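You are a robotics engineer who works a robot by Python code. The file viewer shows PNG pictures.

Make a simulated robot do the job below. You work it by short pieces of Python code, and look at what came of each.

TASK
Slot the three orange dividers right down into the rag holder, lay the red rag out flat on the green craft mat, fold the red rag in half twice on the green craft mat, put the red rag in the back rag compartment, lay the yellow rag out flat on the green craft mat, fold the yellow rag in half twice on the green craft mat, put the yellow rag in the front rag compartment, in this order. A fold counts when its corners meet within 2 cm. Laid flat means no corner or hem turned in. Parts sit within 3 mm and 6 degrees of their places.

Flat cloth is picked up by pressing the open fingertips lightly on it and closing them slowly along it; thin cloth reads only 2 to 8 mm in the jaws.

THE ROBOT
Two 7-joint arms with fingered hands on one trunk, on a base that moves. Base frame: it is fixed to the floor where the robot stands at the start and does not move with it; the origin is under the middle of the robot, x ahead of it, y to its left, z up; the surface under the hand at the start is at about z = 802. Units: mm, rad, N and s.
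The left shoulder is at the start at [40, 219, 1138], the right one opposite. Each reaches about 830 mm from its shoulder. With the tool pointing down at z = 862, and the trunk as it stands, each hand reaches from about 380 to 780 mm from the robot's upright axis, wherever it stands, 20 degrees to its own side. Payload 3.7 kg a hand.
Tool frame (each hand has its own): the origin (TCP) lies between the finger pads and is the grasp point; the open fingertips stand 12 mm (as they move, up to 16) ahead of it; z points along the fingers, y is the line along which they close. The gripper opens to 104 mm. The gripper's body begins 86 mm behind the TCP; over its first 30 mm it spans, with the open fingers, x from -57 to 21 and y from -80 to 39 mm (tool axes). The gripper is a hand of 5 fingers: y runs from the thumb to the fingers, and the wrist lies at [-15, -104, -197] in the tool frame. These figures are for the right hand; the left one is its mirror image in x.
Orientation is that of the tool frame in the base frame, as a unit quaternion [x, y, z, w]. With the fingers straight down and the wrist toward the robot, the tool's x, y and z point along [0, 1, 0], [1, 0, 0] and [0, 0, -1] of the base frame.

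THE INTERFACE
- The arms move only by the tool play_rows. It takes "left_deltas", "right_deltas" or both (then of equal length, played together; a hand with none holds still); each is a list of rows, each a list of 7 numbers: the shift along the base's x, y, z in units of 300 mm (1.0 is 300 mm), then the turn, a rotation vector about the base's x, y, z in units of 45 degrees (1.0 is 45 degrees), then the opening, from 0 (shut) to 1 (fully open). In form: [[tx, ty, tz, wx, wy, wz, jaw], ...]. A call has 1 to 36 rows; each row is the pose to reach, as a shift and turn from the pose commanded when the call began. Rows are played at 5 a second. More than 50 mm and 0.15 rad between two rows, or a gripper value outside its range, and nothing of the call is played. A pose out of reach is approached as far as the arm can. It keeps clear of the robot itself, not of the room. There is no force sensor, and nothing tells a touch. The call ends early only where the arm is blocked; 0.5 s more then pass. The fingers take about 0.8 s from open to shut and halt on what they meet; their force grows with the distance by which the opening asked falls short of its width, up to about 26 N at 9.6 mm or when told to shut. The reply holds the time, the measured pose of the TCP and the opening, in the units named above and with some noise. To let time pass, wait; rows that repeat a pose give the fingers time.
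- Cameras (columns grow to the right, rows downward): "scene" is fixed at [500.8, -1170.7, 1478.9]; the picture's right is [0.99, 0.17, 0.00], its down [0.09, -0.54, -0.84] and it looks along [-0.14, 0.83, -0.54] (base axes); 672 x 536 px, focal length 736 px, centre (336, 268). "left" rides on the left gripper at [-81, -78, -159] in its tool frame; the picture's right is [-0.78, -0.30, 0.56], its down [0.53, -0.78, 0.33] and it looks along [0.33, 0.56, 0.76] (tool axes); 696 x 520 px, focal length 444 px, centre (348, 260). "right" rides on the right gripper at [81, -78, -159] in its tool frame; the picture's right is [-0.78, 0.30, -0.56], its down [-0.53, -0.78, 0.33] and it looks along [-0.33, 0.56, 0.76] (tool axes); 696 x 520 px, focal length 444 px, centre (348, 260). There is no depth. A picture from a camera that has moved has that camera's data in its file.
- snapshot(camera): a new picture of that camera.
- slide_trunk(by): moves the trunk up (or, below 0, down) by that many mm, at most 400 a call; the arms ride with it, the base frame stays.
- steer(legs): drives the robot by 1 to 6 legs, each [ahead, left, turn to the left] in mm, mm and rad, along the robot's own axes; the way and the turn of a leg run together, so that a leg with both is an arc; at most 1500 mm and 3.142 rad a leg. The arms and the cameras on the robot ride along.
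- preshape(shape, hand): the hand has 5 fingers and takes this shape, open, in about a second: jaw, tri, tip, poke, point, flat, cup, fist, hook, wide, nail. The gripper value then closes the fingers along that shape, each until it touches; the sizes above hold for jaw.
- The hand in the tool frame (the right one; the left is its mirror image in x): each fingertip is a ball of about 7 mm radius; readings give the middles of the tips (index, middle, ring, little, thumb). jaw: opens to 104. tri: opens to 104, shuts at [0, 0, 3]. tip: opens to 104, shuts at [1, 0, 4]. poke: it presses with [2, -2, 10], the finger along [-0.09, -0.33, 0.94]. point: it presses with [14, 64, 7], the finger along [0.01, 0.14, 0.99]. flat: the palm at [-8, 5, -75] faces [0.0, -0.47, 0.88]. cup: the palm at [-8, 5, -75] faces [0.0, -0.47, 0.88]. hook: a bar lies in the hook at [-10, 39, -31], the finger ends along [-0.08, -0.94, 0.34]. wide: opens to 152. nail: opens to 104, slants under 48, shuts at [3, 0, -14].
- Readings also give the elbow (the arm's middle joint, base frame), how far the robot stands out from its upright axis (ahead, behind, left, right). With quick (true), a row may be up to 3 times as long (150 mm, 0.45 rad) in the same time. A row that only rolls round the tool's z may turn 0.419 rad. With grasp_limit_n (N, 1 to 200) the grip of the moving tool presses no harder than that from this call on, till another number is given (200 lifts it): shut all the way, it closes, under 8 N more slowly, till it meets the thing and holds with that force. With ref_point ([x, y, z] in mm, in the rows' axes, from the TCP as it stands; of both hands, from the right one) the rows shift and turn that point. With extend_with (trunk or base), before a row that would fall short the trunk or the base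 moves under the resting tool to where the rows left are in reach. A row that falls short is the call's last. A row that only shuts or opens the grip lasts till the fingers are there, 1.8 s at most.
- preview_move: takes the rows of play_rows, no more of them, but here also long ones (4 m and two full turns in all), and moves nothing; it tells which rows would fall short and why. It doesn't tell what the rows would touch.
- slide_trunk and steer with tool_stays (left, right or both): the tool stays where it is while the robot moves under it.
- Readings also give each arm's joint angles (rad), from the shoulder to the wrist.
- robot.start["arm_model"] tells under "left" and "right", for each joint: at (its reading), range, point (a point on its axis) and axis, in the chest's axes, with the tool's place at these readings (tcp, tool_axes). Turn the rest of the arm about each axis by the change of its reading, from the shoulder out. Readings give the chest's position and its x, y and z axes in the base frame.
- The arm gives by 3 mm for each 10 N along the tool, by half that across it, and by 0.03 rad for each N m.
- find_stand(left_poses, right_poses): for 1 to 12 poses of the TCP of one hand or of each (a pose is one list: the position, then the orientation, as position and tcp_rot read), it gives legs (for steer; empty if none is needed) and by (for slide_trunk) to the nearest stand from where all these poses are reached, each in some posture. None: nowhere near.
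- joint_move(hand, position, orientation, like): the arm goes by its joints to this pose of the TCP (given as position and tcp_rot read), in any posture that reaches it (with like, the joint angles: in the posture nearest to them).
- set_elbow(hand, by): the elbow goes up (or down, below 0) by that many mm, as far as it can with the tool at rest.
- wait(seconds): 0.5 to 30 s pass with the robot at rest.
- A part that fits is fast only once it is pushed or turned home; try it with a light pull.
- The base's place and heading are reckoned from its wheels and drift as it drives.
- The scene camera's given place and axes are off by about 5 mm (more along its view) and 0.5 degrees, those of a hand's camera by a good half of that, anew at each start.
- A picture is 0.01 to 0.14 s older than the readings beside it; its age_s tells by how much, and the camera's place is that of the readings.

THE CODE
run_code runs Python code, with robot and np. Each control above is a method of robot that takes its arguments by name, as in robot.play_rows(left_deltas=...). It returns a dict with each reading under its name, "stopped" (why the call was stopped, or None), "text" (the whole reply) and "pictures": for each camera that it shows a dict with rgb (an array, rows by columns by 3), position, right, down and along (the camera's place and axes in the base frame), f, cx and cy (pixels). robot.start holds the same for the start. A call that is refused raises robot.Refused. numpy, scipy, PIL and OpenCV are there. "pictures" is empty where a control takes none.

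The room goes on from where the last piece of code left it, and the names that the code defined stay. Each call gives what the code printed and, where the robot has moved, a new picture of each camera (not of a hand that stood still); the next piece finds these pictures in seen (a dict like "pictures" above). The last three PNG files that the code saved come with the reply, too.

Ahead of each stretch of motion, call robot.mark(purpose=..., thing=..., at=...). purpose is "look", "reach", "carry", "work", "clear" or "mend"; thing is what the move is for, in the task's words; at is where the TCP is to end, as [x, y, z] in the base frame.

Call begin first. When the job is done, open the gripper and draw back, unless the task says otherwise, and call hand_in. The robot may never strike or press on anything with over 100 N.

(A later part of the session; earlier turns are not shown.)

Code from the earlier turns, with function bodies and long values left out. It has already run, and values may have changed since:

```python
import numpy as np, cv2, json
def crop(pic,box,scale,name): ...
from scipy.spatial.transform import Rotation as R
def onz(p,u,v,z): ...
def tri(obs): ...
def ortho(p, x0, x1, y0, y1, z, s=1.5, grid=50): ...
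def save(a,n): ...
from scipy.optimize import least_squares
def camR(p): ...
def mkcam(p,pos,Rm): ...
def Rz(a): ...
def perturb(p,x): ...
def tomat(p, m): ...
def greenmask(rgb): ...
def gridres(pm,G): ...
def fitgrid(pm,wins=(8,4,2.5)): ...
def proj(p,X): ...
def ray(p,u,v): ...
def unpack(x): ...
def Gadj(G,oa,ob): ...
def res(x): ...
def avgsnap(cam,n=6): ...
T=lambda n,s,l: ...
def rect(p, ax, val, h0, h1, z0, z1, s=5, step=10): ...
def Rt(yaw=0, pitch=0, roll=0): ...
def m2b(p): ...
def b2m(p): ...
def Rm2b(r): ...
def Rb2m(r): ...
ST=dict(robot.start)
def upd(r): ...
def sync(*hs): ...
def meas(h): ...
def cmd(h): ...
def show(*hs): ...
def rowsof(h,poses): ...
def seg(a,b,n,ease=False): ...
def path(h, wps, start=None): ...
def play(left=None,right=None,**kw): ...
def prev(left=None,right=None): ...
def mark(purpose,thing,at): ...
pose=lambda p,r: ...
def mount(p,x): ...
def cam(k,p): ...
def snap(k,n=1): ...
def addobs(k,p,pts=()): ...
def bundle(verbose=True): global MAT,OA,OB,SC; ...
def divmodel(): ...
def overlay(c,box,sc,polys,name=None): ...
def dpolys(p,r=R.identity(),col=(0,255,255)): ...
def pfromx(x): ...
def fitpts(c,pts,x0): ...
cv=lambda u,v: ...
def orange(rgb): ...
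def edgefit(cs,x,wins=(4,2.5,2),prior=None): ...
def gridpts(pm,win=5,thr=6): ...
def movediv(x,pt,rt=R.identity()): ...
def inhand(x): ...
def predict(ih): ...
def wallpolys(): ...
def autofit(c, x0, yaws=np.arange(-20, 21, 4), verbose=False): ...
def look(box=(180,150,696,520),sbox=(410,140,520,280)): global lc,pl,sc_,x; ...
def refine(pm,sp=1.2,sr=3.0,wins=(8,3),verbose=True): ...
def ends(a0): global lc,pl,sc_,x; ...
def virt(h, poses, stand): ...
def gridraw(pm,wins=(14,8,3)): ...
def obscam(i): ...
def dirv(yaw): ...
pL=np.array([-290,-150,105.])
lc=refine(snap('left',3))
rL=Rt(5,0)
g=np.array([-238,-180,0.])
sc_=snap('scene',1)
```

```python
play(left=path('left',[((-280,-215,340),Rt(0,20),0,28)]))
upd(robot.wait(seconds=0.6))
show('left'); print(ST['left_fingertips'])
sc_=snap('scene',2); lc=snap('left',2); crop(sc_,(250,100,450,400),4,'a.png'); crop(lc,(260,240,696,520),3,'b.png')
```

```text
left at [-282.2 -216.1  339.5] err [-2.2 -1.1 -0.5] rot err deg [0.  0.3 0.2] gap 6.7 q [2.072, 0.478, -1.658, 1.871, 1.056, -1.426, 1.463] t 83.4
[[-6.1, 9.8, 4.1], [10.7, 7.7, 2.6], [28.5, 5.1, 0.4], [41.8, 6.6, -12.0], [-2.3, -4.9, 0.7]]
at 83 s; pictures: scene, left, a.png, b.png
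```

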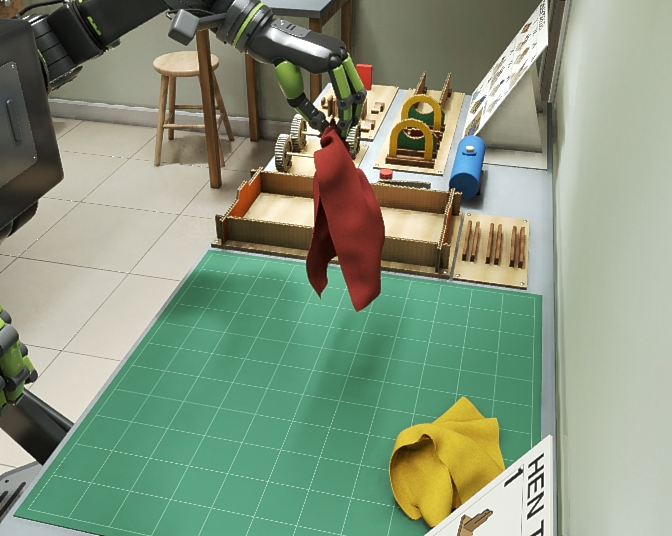

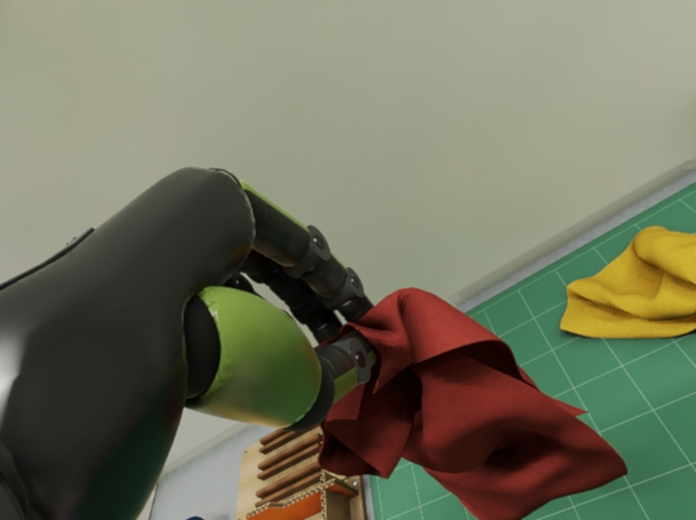

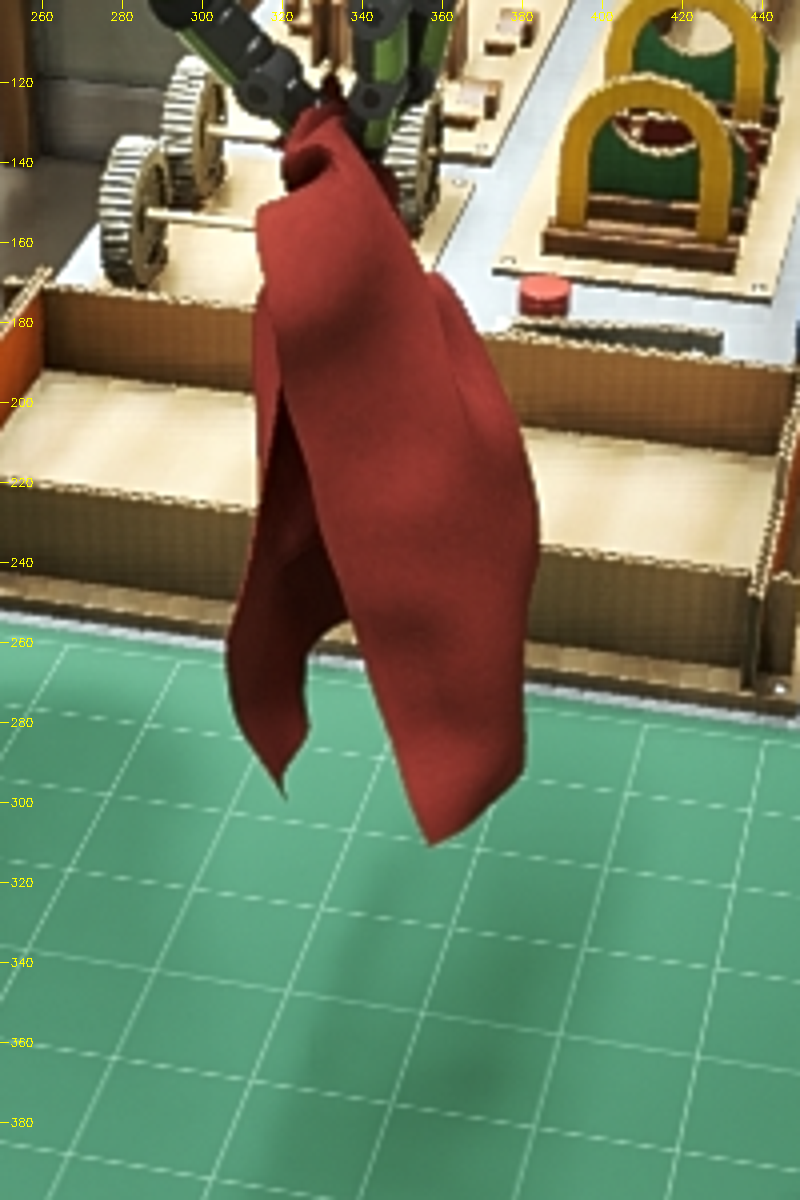

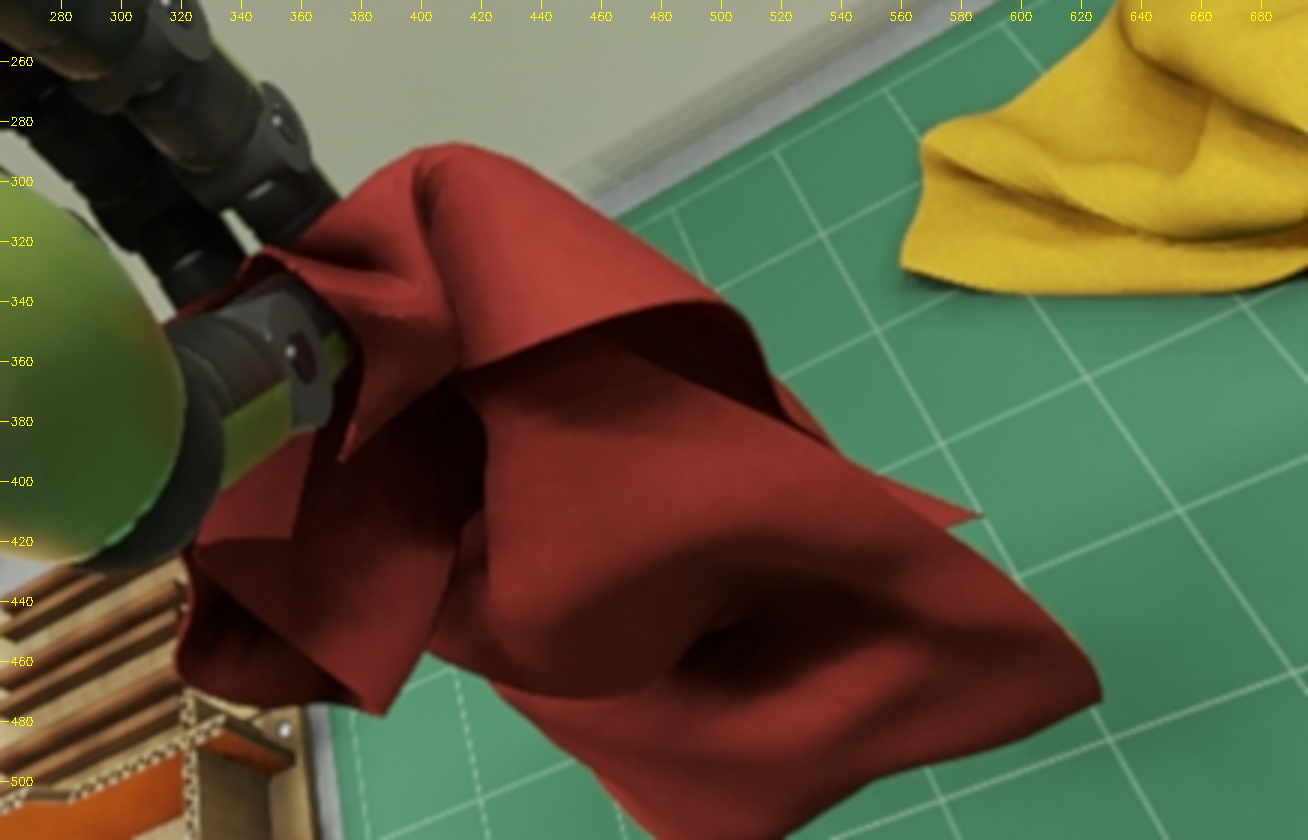

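```python
lc=refine(lc)
print('A',tri([(sc_,357,311),(lc,587.5,411.5)]));print('B',tri([(sc_,321,299.5),(lc,627,473)]))
print('alt',tri([(sc_,357,311),(lc,627,473)]),tri([(sc_,321,299.5),(lc,587.5,411.5)]))
crop(sc_,(295,230,395,325),10,'a.png')
```

```text
refine n 99 med 0.04 [ 2.4 -1.1 -0.2 -0.5  1.2 -1.7]
A (array([-237.3, -261.4,  120.7]), [0.5, 0.5])
B (array([-285.2, -264. ,  131.5]), [2.0, 2.0])
alt (array([-257.1, -253.3,  101.9]), [20.3, 20.3]) (array([-267.5, -272.9,  151.5]), [15.3, 15.3])
at 83 s; pictures: a.png
```

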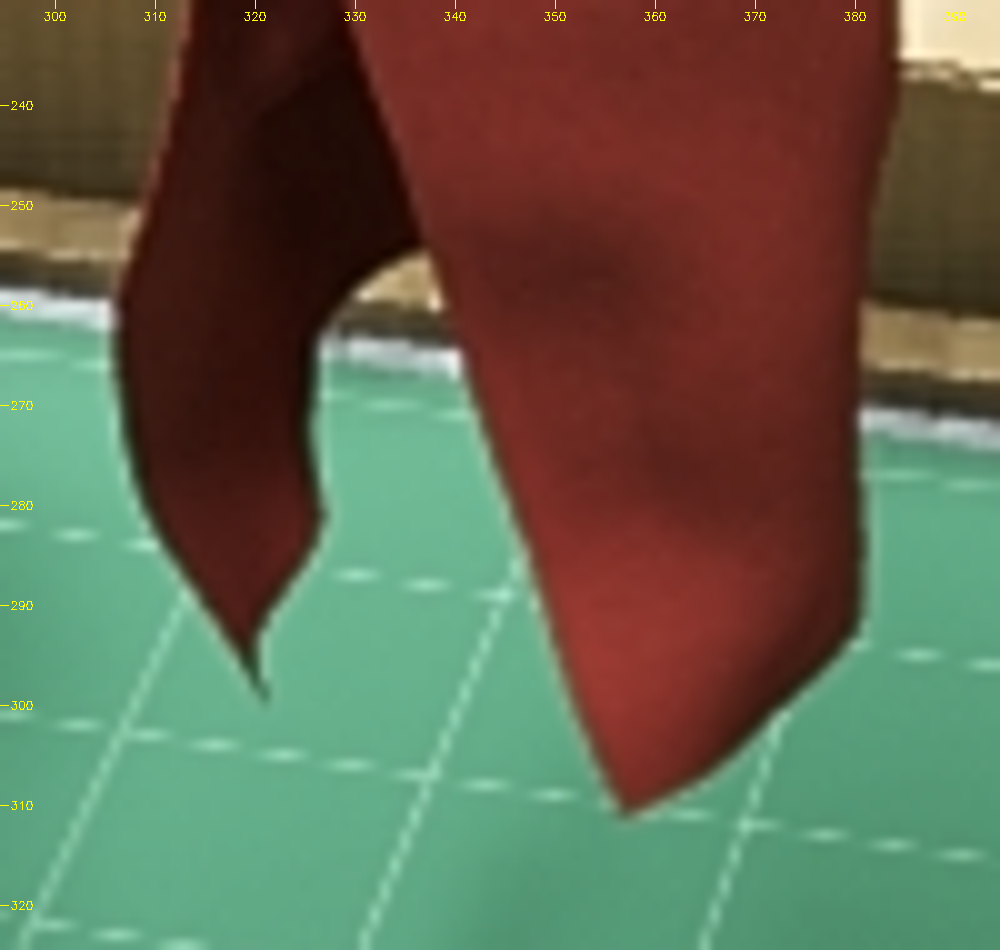

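```python
save(rect(lc,0,-293,-150,-320,90,300,5,20),'a.png')
rR=Rt(0,0,65)
B=np.array([-287,-264,131.])
pre=B+[0,-95,35]
PR=path('right',[((-400,-560,290),Rt(0,0,25),0.8,45),(pre,rR,0.5,40)])
print(len(PR),prev(right=PR+path('right',[(B+[0,12,14],rR,0.5)],PR[-1]))[:500])
```

```text
11 right hand would fall short: row 10, 11, 12, 13, 14 (row 10: joint 1 at its end (1 is at the shoulder); short by 9.0 mm and 0.017 rad; another posture of the arm reaches the last pose; with extend_with the robot looks for a place from which the rows are in reach)
right fingertips at the last pose, as now bent (base frame): [[422.0, -405.0, 953.0], [423.0, -411.0, 938.0], [422.0, -422.0, 924.0], [418.0, -445.0, 918.0], [305.0, -400.0, 948.0]]
at 85 s; pictures: scene, a.png
```

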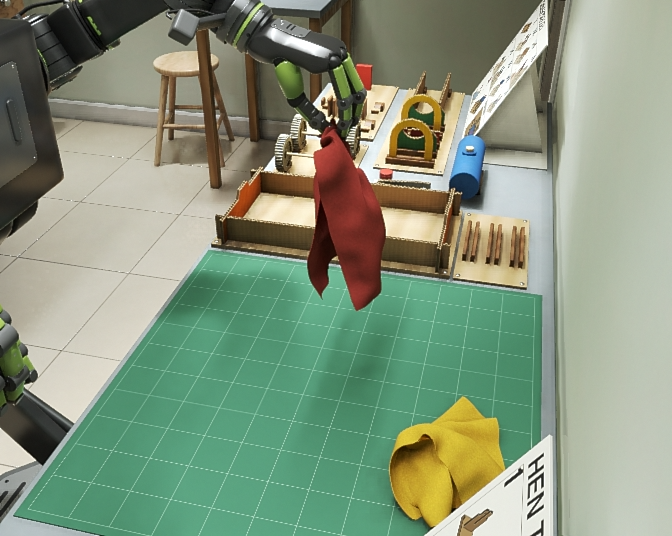

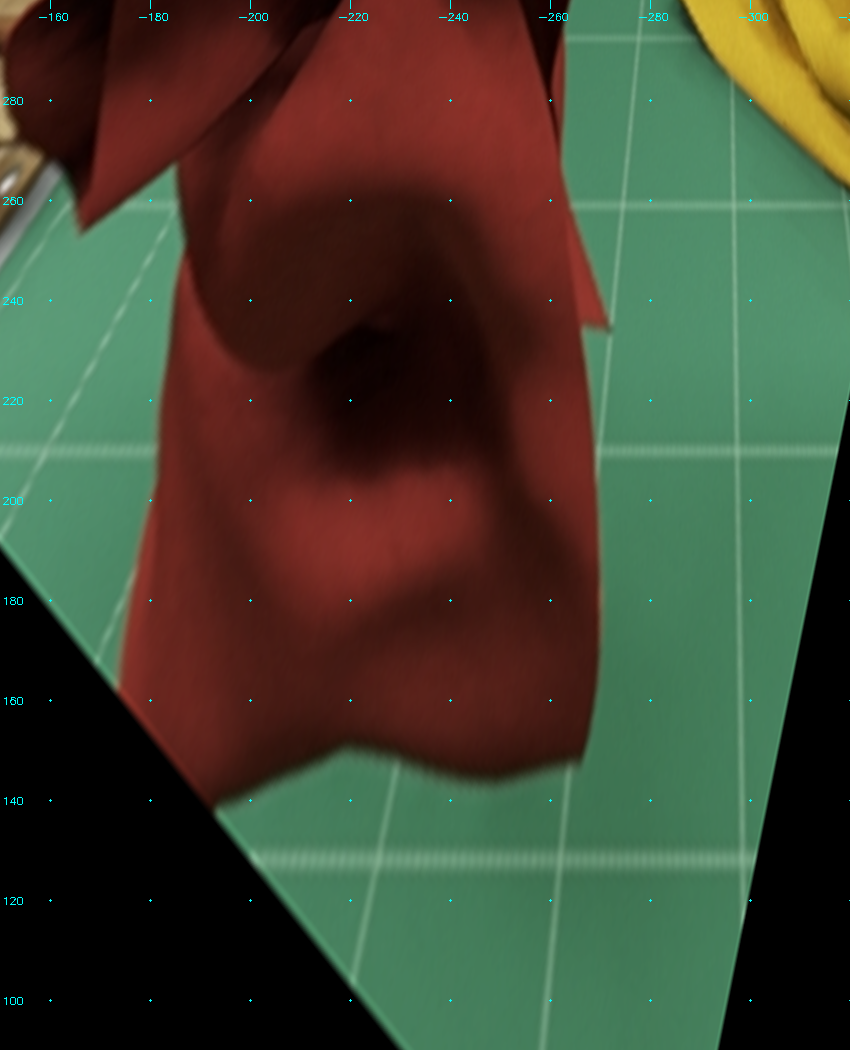

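```python
AM=robot.start['arm_model']
def fk(h,q,full=False):
    m=AM[h];Rr=np.eye(3);t=np.zeros(3);pts=[]
    for i in range(7):
        ax=np.array(m['axis'][i]);ax=ax/np.linalg.norm(ax);p=np.array(m['point'][i]);Q=R.from_rotvec(ax*(q[i]-m['at'][i])).as_matrix()
        pts.append(Rr@p+t); t=t+Rr@(p-Q@p);Rr=Rr@Q
    C=np.array(ST['chest axes']).T;c=np.array(ST['chest position'])
    P=b2m(c+C@(Rr@np.array(m['tcp'])+t));Ro=Rb2m(R.from_matrix(C@Rr@np.array(m['tool_axes']).T))
    return (P,Ro,[b2m(c+C@p) for p in pts]) if full else (P,Ro)
def ik(h,p,r,q0,w=0.02,mid=0.0):
    lo,hi=np.array(AM[h]['range']).T; q0=np.clip(q0,lo+.02,hi-.02)
    def f(q):
        P,Ro=fk(h,q);return np.r_[(P-p)/10,(Ro*r.inv()).as_rotvec()*20,w*(q-q0),mid*((2*q-lo-hi)/(hi-lo))**3]
    s=least_squares(f,q0,bounds=(lo,hi));return s.x,np.linalg.norm(s.fun[:6])*10
np.set_printoptions(precision=2)
for h in('left','right'): print(fk(h,ST[h+'_joint angles'])[0],meas(h)[0])
for q0 in ([1.6,.5,-1.8,1.8,1,-1.2,1.4],[1.0,.5,-1.0,1.8,1,-1.2,0.4],[0.6,.6,-0.6,1.8,1,-.5,0.4],ST['right_joint angles']):
    q,e=ik('right',pre,rR,np.array(q0),0.05,0.3); print(q,round(e,1),fk('right',q,True)[2][3])
```

```text
[-282.35 -212.12  341.85] [-282.25 -216.1   339.49]
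[-445.47 -684.52  345.58] [-444.25 -687.13  343.49]
[ 0.83  0.92 -0.94  1.81  1.5  -0.47  0.94] 0.0 [-623.46 -722.4   213.89]
[ 0.56  0.71 -0.49  1.81  1.35 -0.77  0.87] 0.0 [-635.23 -678.53  143.12]
[ 0.57  0.72 -0.5   1.81  1.35 -0.77  0.87] 0.0 [-635.04 -679.97  144.73]
[ 0.53  0.66 -0.43  1.81  1.32 -0.83  0.85] 0.0 [-636.47 -667.27  131.49]
at 85 s; pictures: none, as the robot has not moved
```

```python
qt,e=ik('right',pre,rR,np.array([0.75,0.85,-0.8,1.81,1.45,-0.55,0.92]),0.05); q0=np.array(ST['right_joint angles'])
tr_=np.array([fk('right',q0+(qt-q0)*t)[0] for t in np.linspace(0,1,7)]); print(qt,'\n',tr_)
def jmove(h,p,r,like):
    rr=upd(robot.joint_move(hand=h,position=list(map(float,m2b(p))),orientation=list(map(float,Rm2b(r).as_quat())),like=list(map(float,like))))
    if rr['stopped']: print('STOPPED',rr['stopped'])
    sync(h); show(h)
if tr_[:,1].max()<-340 and tr_[:,2].min()>140 and tr_[:,0].max()<-230:
    mark('reach','red rag',B+[0,12,14])
    jmove('right',pre,rR,qt)
    sc_=snap('scene',2); rc_=snap('right',2); lc=snap('left',1)
```

```text
[ 0.74  0.87 -0.8   1.81  1.45 -0.56  0.93] 
 [[-445.47 -684.52  345.58]
 [-403.73 -662.99  301.82]
 [-364.64 -627.    261.16]
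 [-330.66 -576.81  225.69]
 [-304.56 -513.67  197.25]
 [-289.14 -439.95  177.16]
 [-287.   -359.    166.  ]]
right at [-285.89 -358.06  165.59] err [0. 0. 0.] rot err deg [0. 0. 0.] gap 103.6 q [0.756, 0.887, -0.82, 1.826, 1.433, -0.543, 0.965] t 87.5
at 88 s; pictures: scene, right
```

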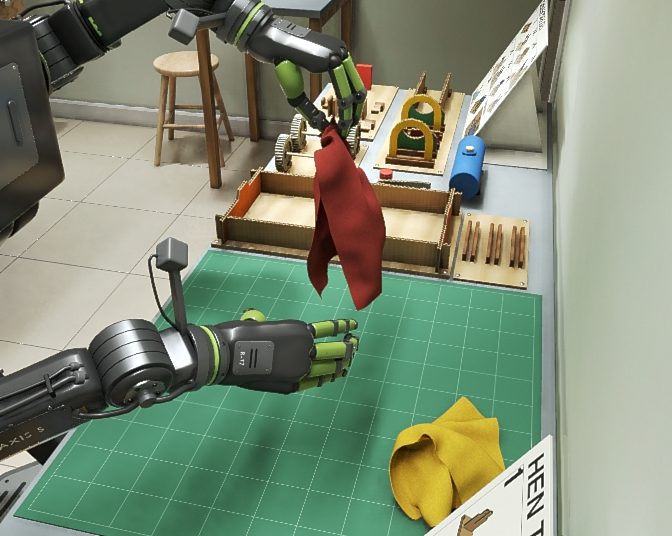

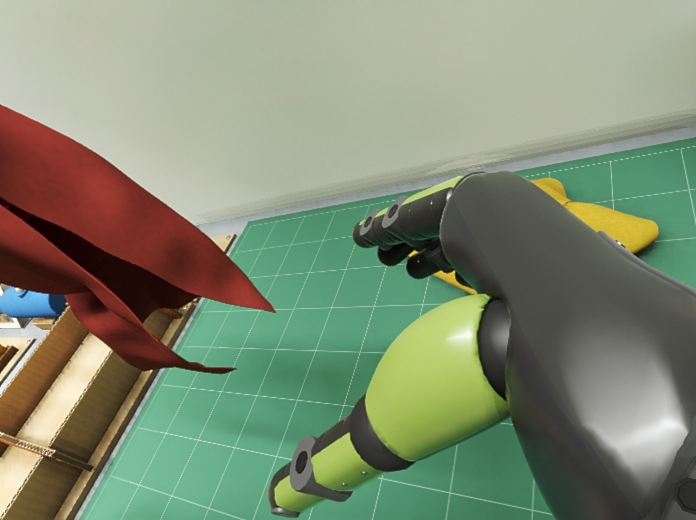

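```python
rc_=refine(rc_)
crop(rc_,(20,220,320,420),4.5,'a.png'); crop(sc_,(295,230,395,325),8,'b.png')
print(tri([(sc_,321,297),(rc_,236,369)]),tri([(sc_,358,311),(rc_,275.5,312)]))
print(proj(rc_,[[-285,-264,131],[-237,-261,121]]))
```

```text
refine n 291 med 0.07 [-0.01 -0.49 -0.04 -0.3   1.85 -1.04]
(array([-284.6, -260.4,  132.7]), [1.2, 1.2]) (array([-236.1, -258.1,  119. ]), [0.0, 0.0])
[[239.92 370.19]
 [276.49 311.4 ]]
at 88 s; pictures: a.png, b.png
```

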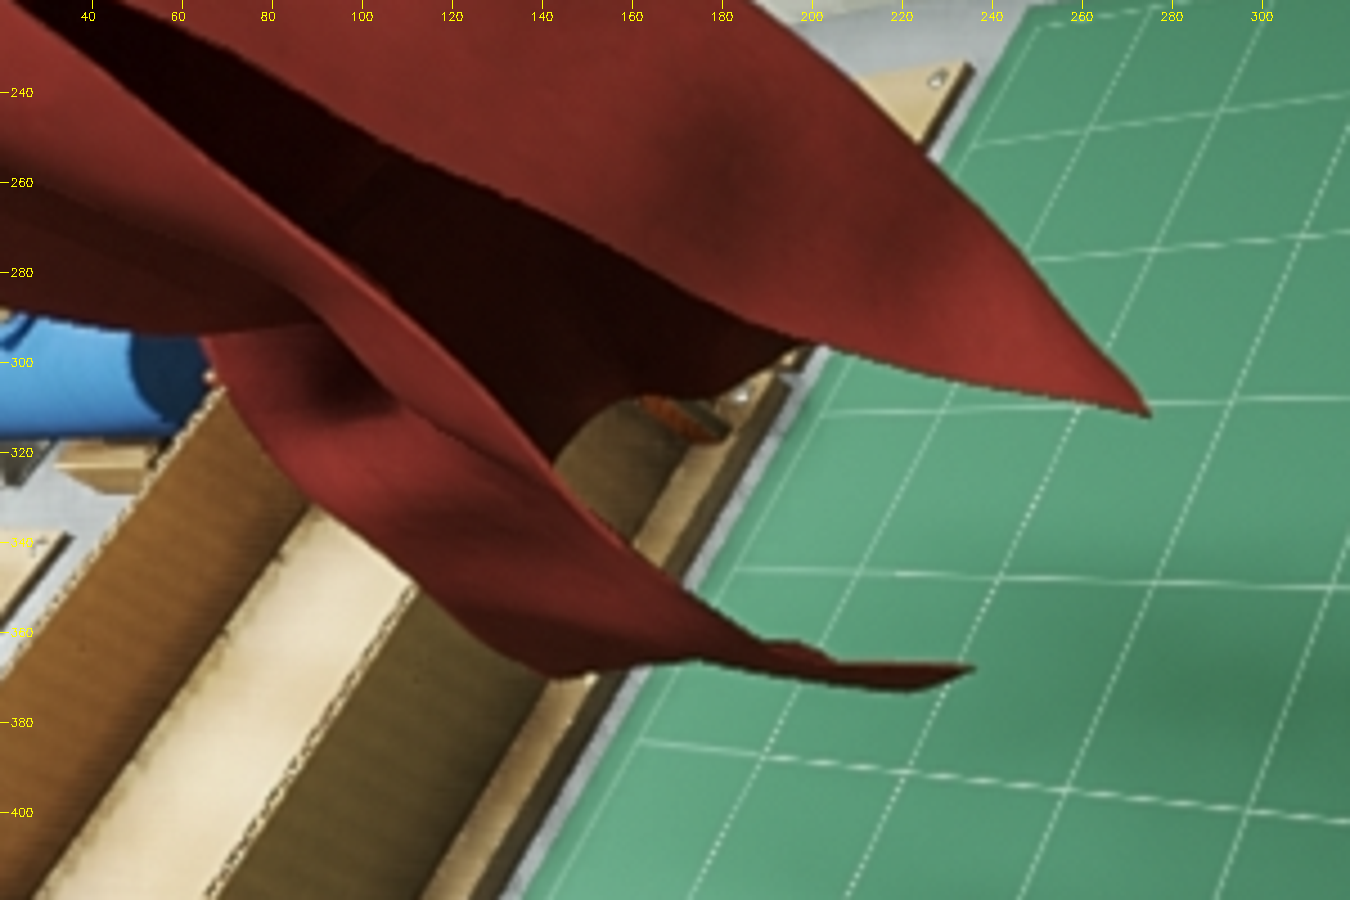

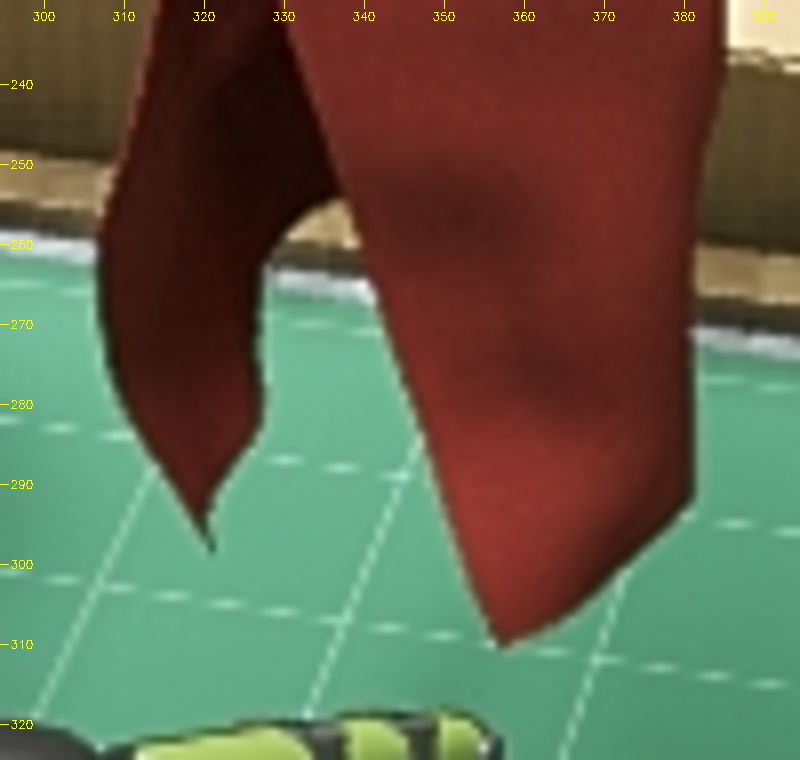

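```python
rR=Rt(0,0,72); gB=np.array([-291,-246,150.])
mark('reach','red rag',gB)
play(right=path('right',[(gB+[0,-50,10],rR,0.36,22),(gB,rR,0.36,14)]))
show('right'); a1=snap('right')['rgb']
play(right=path('right',[(None,None,0.0,10,3)]),grasp_limit_n=8)
show('right'); print(ST['right_fingertips']); save(a1,'a.png')
```

```text
right at [-291.06 -248.74  151.89] err [-0.06 -2.74  1.89] rot err deg [-0.3  -0.07  0.18] gap 39.1 q [0.684, 0.588, -0.834, 1.81, 1.014, -0.515, 1.258] t 89.5
right at [-290.86 -248.83  151.89] err [ 0.14 -2.83  1.89] rot err deg [-0.3  -0.07  0.18] gap 11.8 q [0.686, 0.59, -0.834, 1.81, 1.014, -0.515, 1.258] t 91.9
[[5.6, 8.0, 3.2], [-11.1, 10.2, 2.1], [-27.3, 7.0, 0.3], [-42.8, 8.6, -12.3], [1.0, -6.6, 0.6]]
at 92 s; pictures: scene, right, a.png
```

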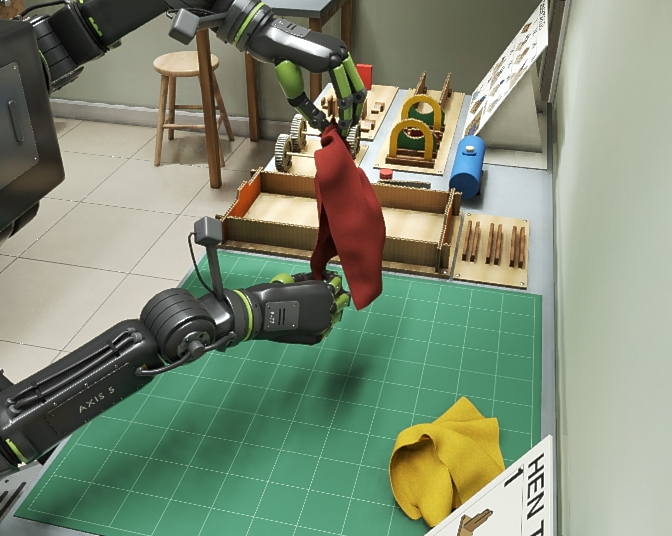

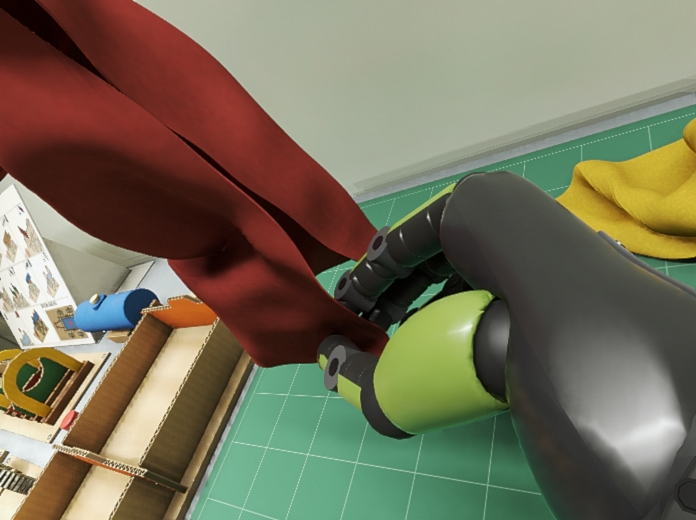

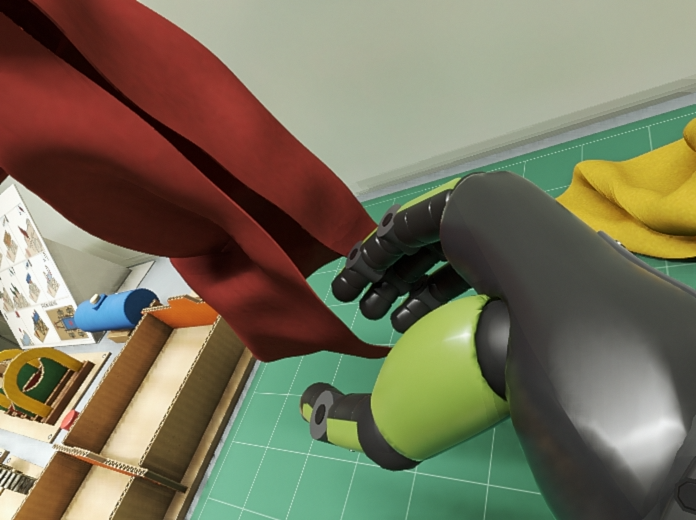

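```python
mark('work','red rag',(-290,-390,350))
PR=path('right',[((-291,-275,175),Rt(0,0,68),0,12),((-291,-345,250),Rt(0,8,50),0,28),((-290,-390,350),Rt(0,15,25),0,28)])
print(prev(right=PR)[:200])
play(right=PR); show(); print(ST['right_fingertips'])
sc_=snap('scene',1); rc_=snap('right',1); lc=snap('left',1); crop(sc_,(200,80,450,400),3.5,'a.png'); save(lc['rgb'],'b.png')
```

```text
every row is in reach
right fingertips at the last pose, as now bent (base frame): [[356.0, -539.0, 1155.0], [359.0, -555.0, 1150.0], [356.0, -570.0, 1144.0], [355.0, -590.0, 1149.0], [342.0, -544.0, 
left at [-281.9  -214.07  340.49] err [-1.9   0.93  0.49] rot err deg [-0.12  0.28  0.18] gap 6.7 q [2.077, 0.476, -1.656, 1.871, 1.059, -1.429, 1.463] t 94.8
right at [-290.39 -389.38  348.79] err [-0.39  0.62 -1.21] rot err deg [-0.31  0.32  0.5 ] gap 2.4 q [1.426, 0.796, -0.841, 1.955, 1.114, -1.382, 1.098] t 94.8
[[5.6, 7.4, 3.6], [-10.9, 4.3, 3.6], [-26.7, 3.1, 0.8], [-42.9, 3.6, -12.0], [0.2, -3.8, 1.2]]
at 95 s; pictures: scene, right, a.png, b.png
```

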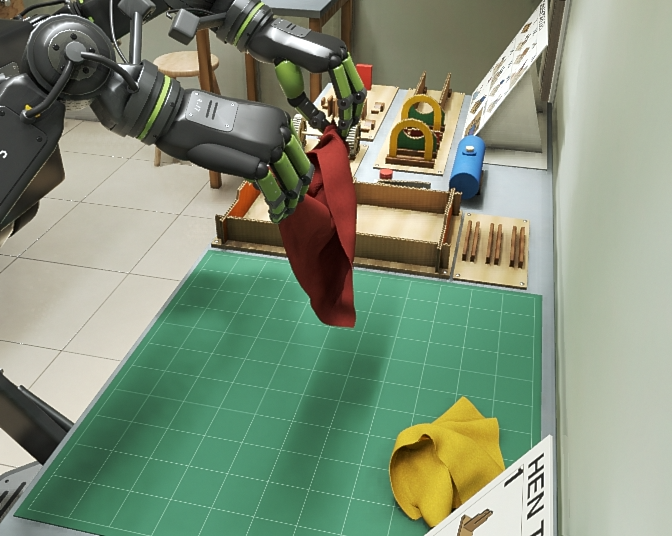

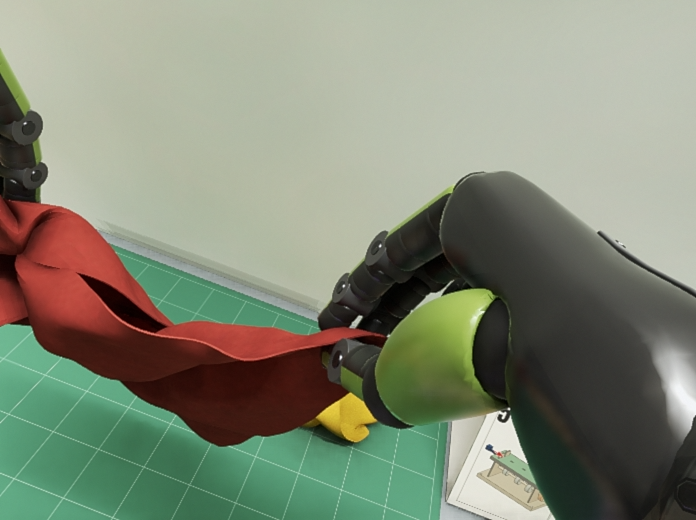

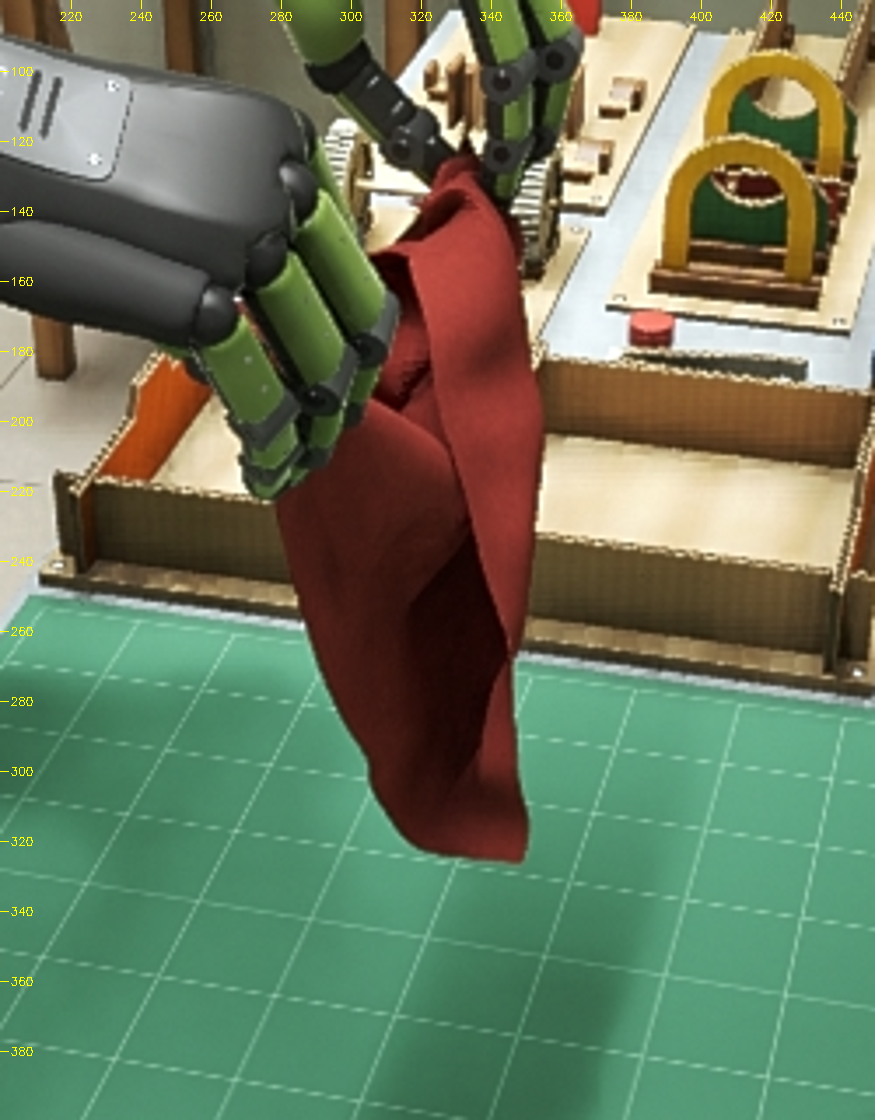

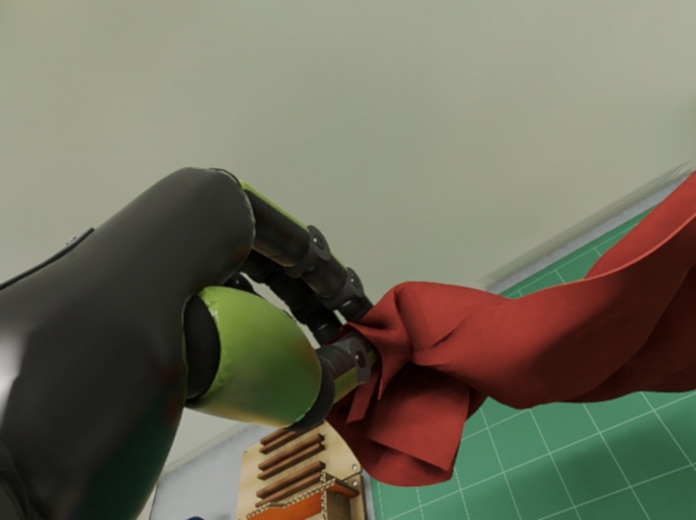

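```python
mark('clear','red rag',(-300,-120,350))
pc,rc=cmd('left')
PL=path('left',[(pc,rc,0.7,10,2),(pc+[-5,25,15],rc,0.7,12),((-300,-110,340),Rt(0,12,-20),0.6,25)])
PR=path('right',[(None,None,0,10,2),((-290,-350,395),Rt(0,15,10),0,10)])
play(left=PL,right=PR); upd(robot.wait(seconds=1.0)); show(); print(ST['right_fingertips'])
sc_=snap('scene',1); rc_=snap('right',1); lc=snap('left',1); crop(sc_,(200,80,450,420),3.5,'a.png')
```

```text
left at [-301.27 -112.12  339.49] err [-1.27 -2.12 -0.51] rot err deg [0.02 0.   0.23] gap 62.1 q [1.977, 0.97, -1.531, 1.984, 1.318, -1.129, 1.229] t 100.1
right at [-291.06 -350.52  396.49] err [-1.06 -0.52  1.49] rot err deg [-0.09  0.23  0.38] gap 2.1 q [1.693, 0.545, -0.974, 1.813, 1.031, -1.679, 1.096] t 100.1
[[5.6, 7.4, 3.6], [-10.9, 4.3, 3.6], [-26.4, 1.0, 1.4], [-43.8, 3.2, -12.1], [0.0, -4.5, 0.9]]
at 100 s; pictures: scene, right, left, a.png
```

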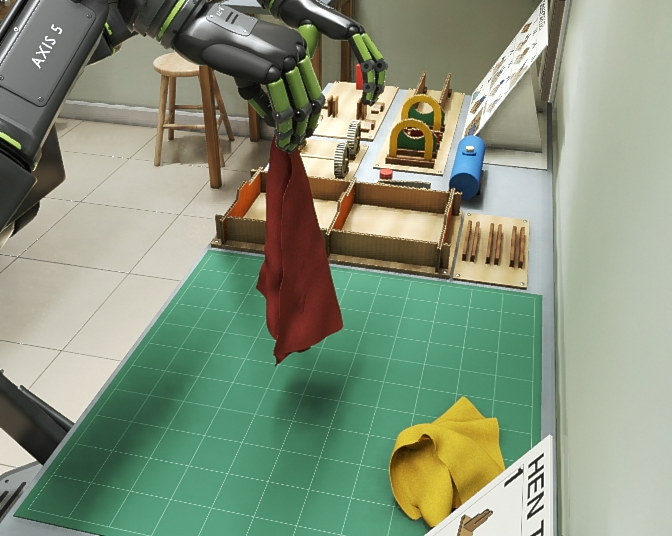

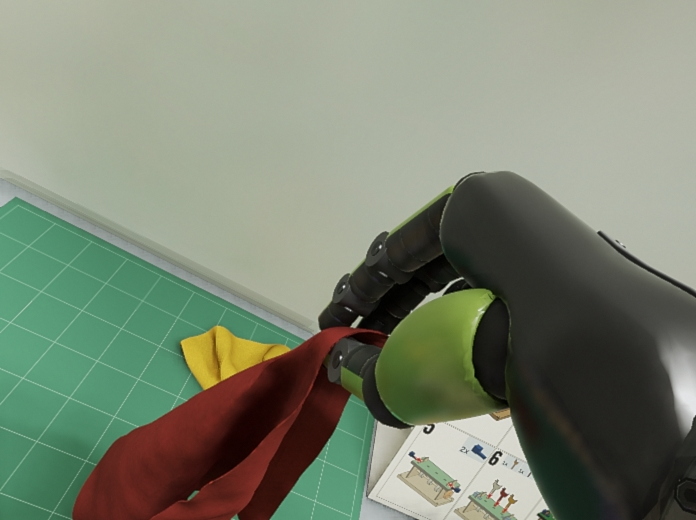

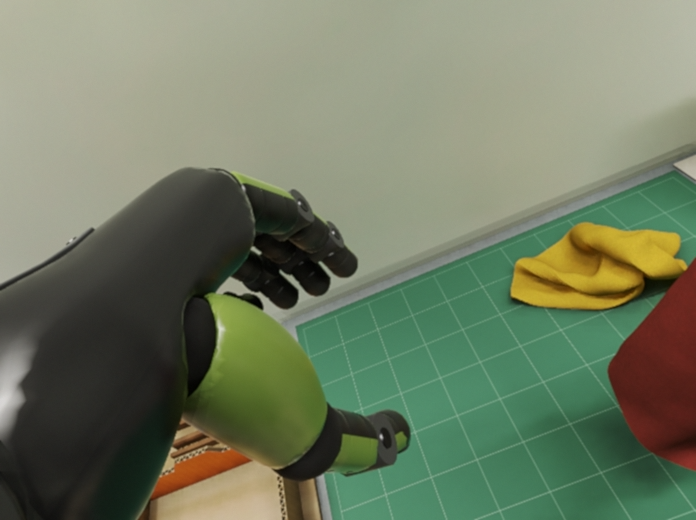

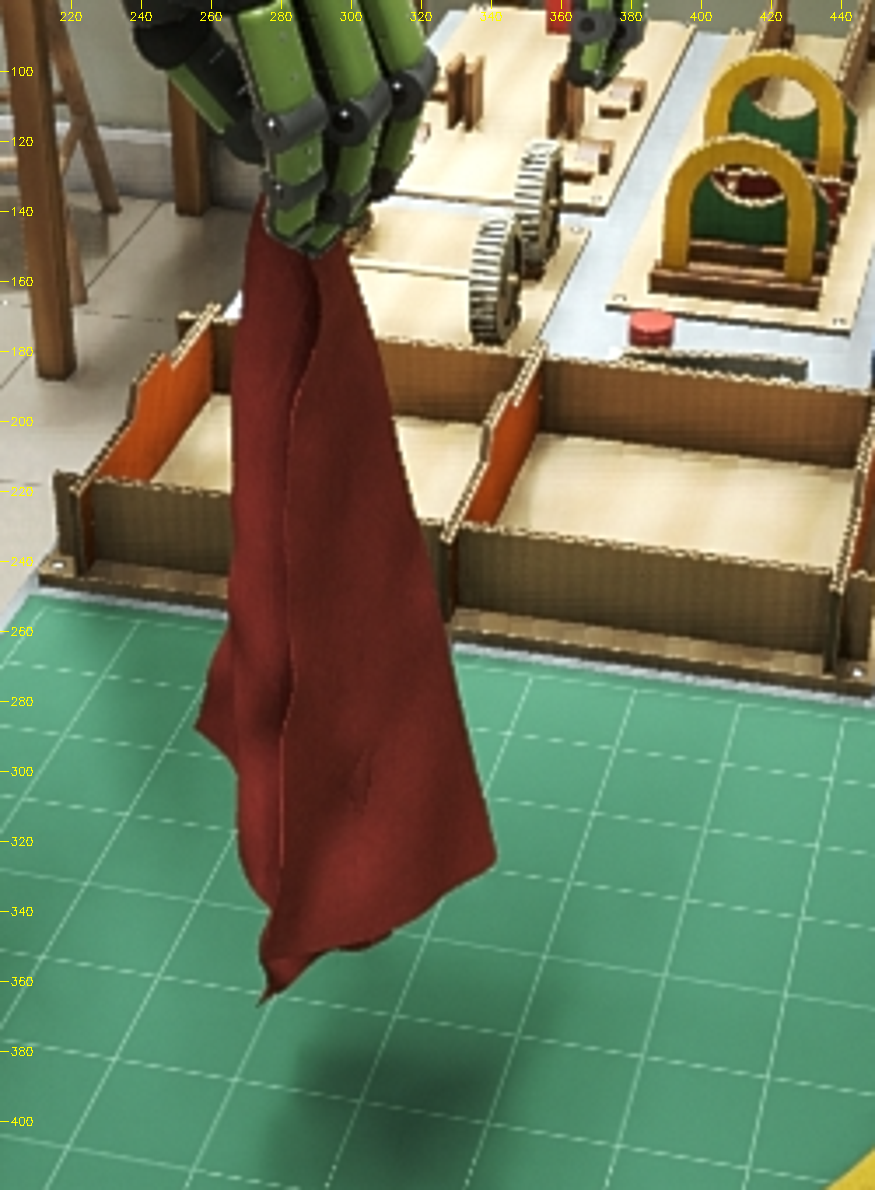

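```python
o,d=ray(sc_,256,288); G=meas('right')[0]
for b in (-400,-360,-320,-280): X=o+d*(b-o[1])/d[1]; print(X,np.linalg.norm(X-G))
rL=Rt(0,0,-65); pL=np.array([-345,-205,185.])
PL=path('left',[(pL,rL,0.6,32)]); print(prev(left=PL)[:300])
```

```text
[-318.54 -400.    235.97] 170.20856294314396
[-333.69 -360.    206.57] 194.87494232167833
[-348.85 -320.    177.18] 228.8426786214094
[-364.   -280.    147.78] 268.60591977914936
every row is in reach
left fingertips at the last pose, as now bent (base frame): [[344.0, -364.0, 992.0], [344.0, -357.0, 976.0], [346.0, -346.0, 963.0], [345.0, -330.0, 956.0], [267.0, -355.0, 987.0]]
at 103 s; pictures: scene
```

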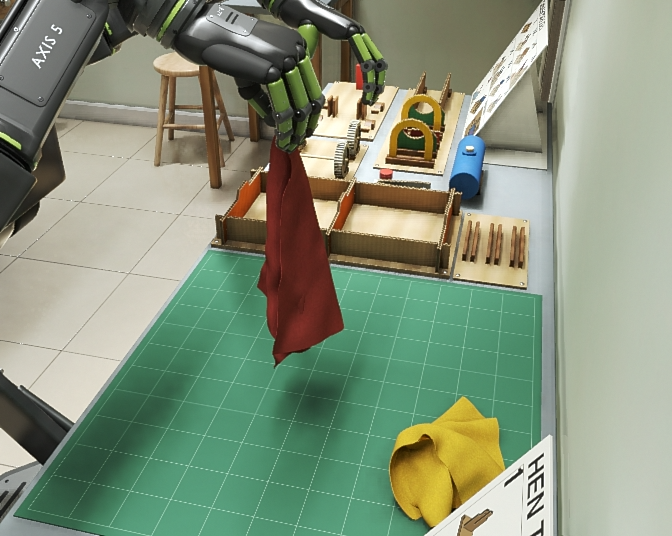

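```python
pL=np.array([-365,-180,195.]); rL=Rt(0,0,-60)
mark('reach','red rag',(-350,-315,172))
play(left=path('left',[(pL,rL,0.6,30)])); show()
sc_=snap('scene',2); lc=refine(snap('left',2)); crop(sc_,(220,130,380,380),4.5,'a.png'); crop(lc,(330,100,696,520),3,'b.png')
```

```text
left at [-365.4  -179.14  194.99] err [-0.4   0.86 -0.01] rot err deg [0.15 0.3  0.04] gap 62.1 q [1.353, 1.166, -1.536, 2.203, 0.901, -0.382, 1.787] t 104.8
right at [-291.17 -350.33  396.49] err [-1.17 -0.33  1.49] rot err deg [-0.09  0.23  0.38] gap 2.1 q [1.689, 0.546, -0.976, 1.817, 1.03, -1.677, 1.098] t 104.8
refine n 262 med 0.07 [ 0.83 -1.26  1.36 -1.09  0.02 -2.78]
at 105 s; pictures: scene, left, a.png, b.png
```

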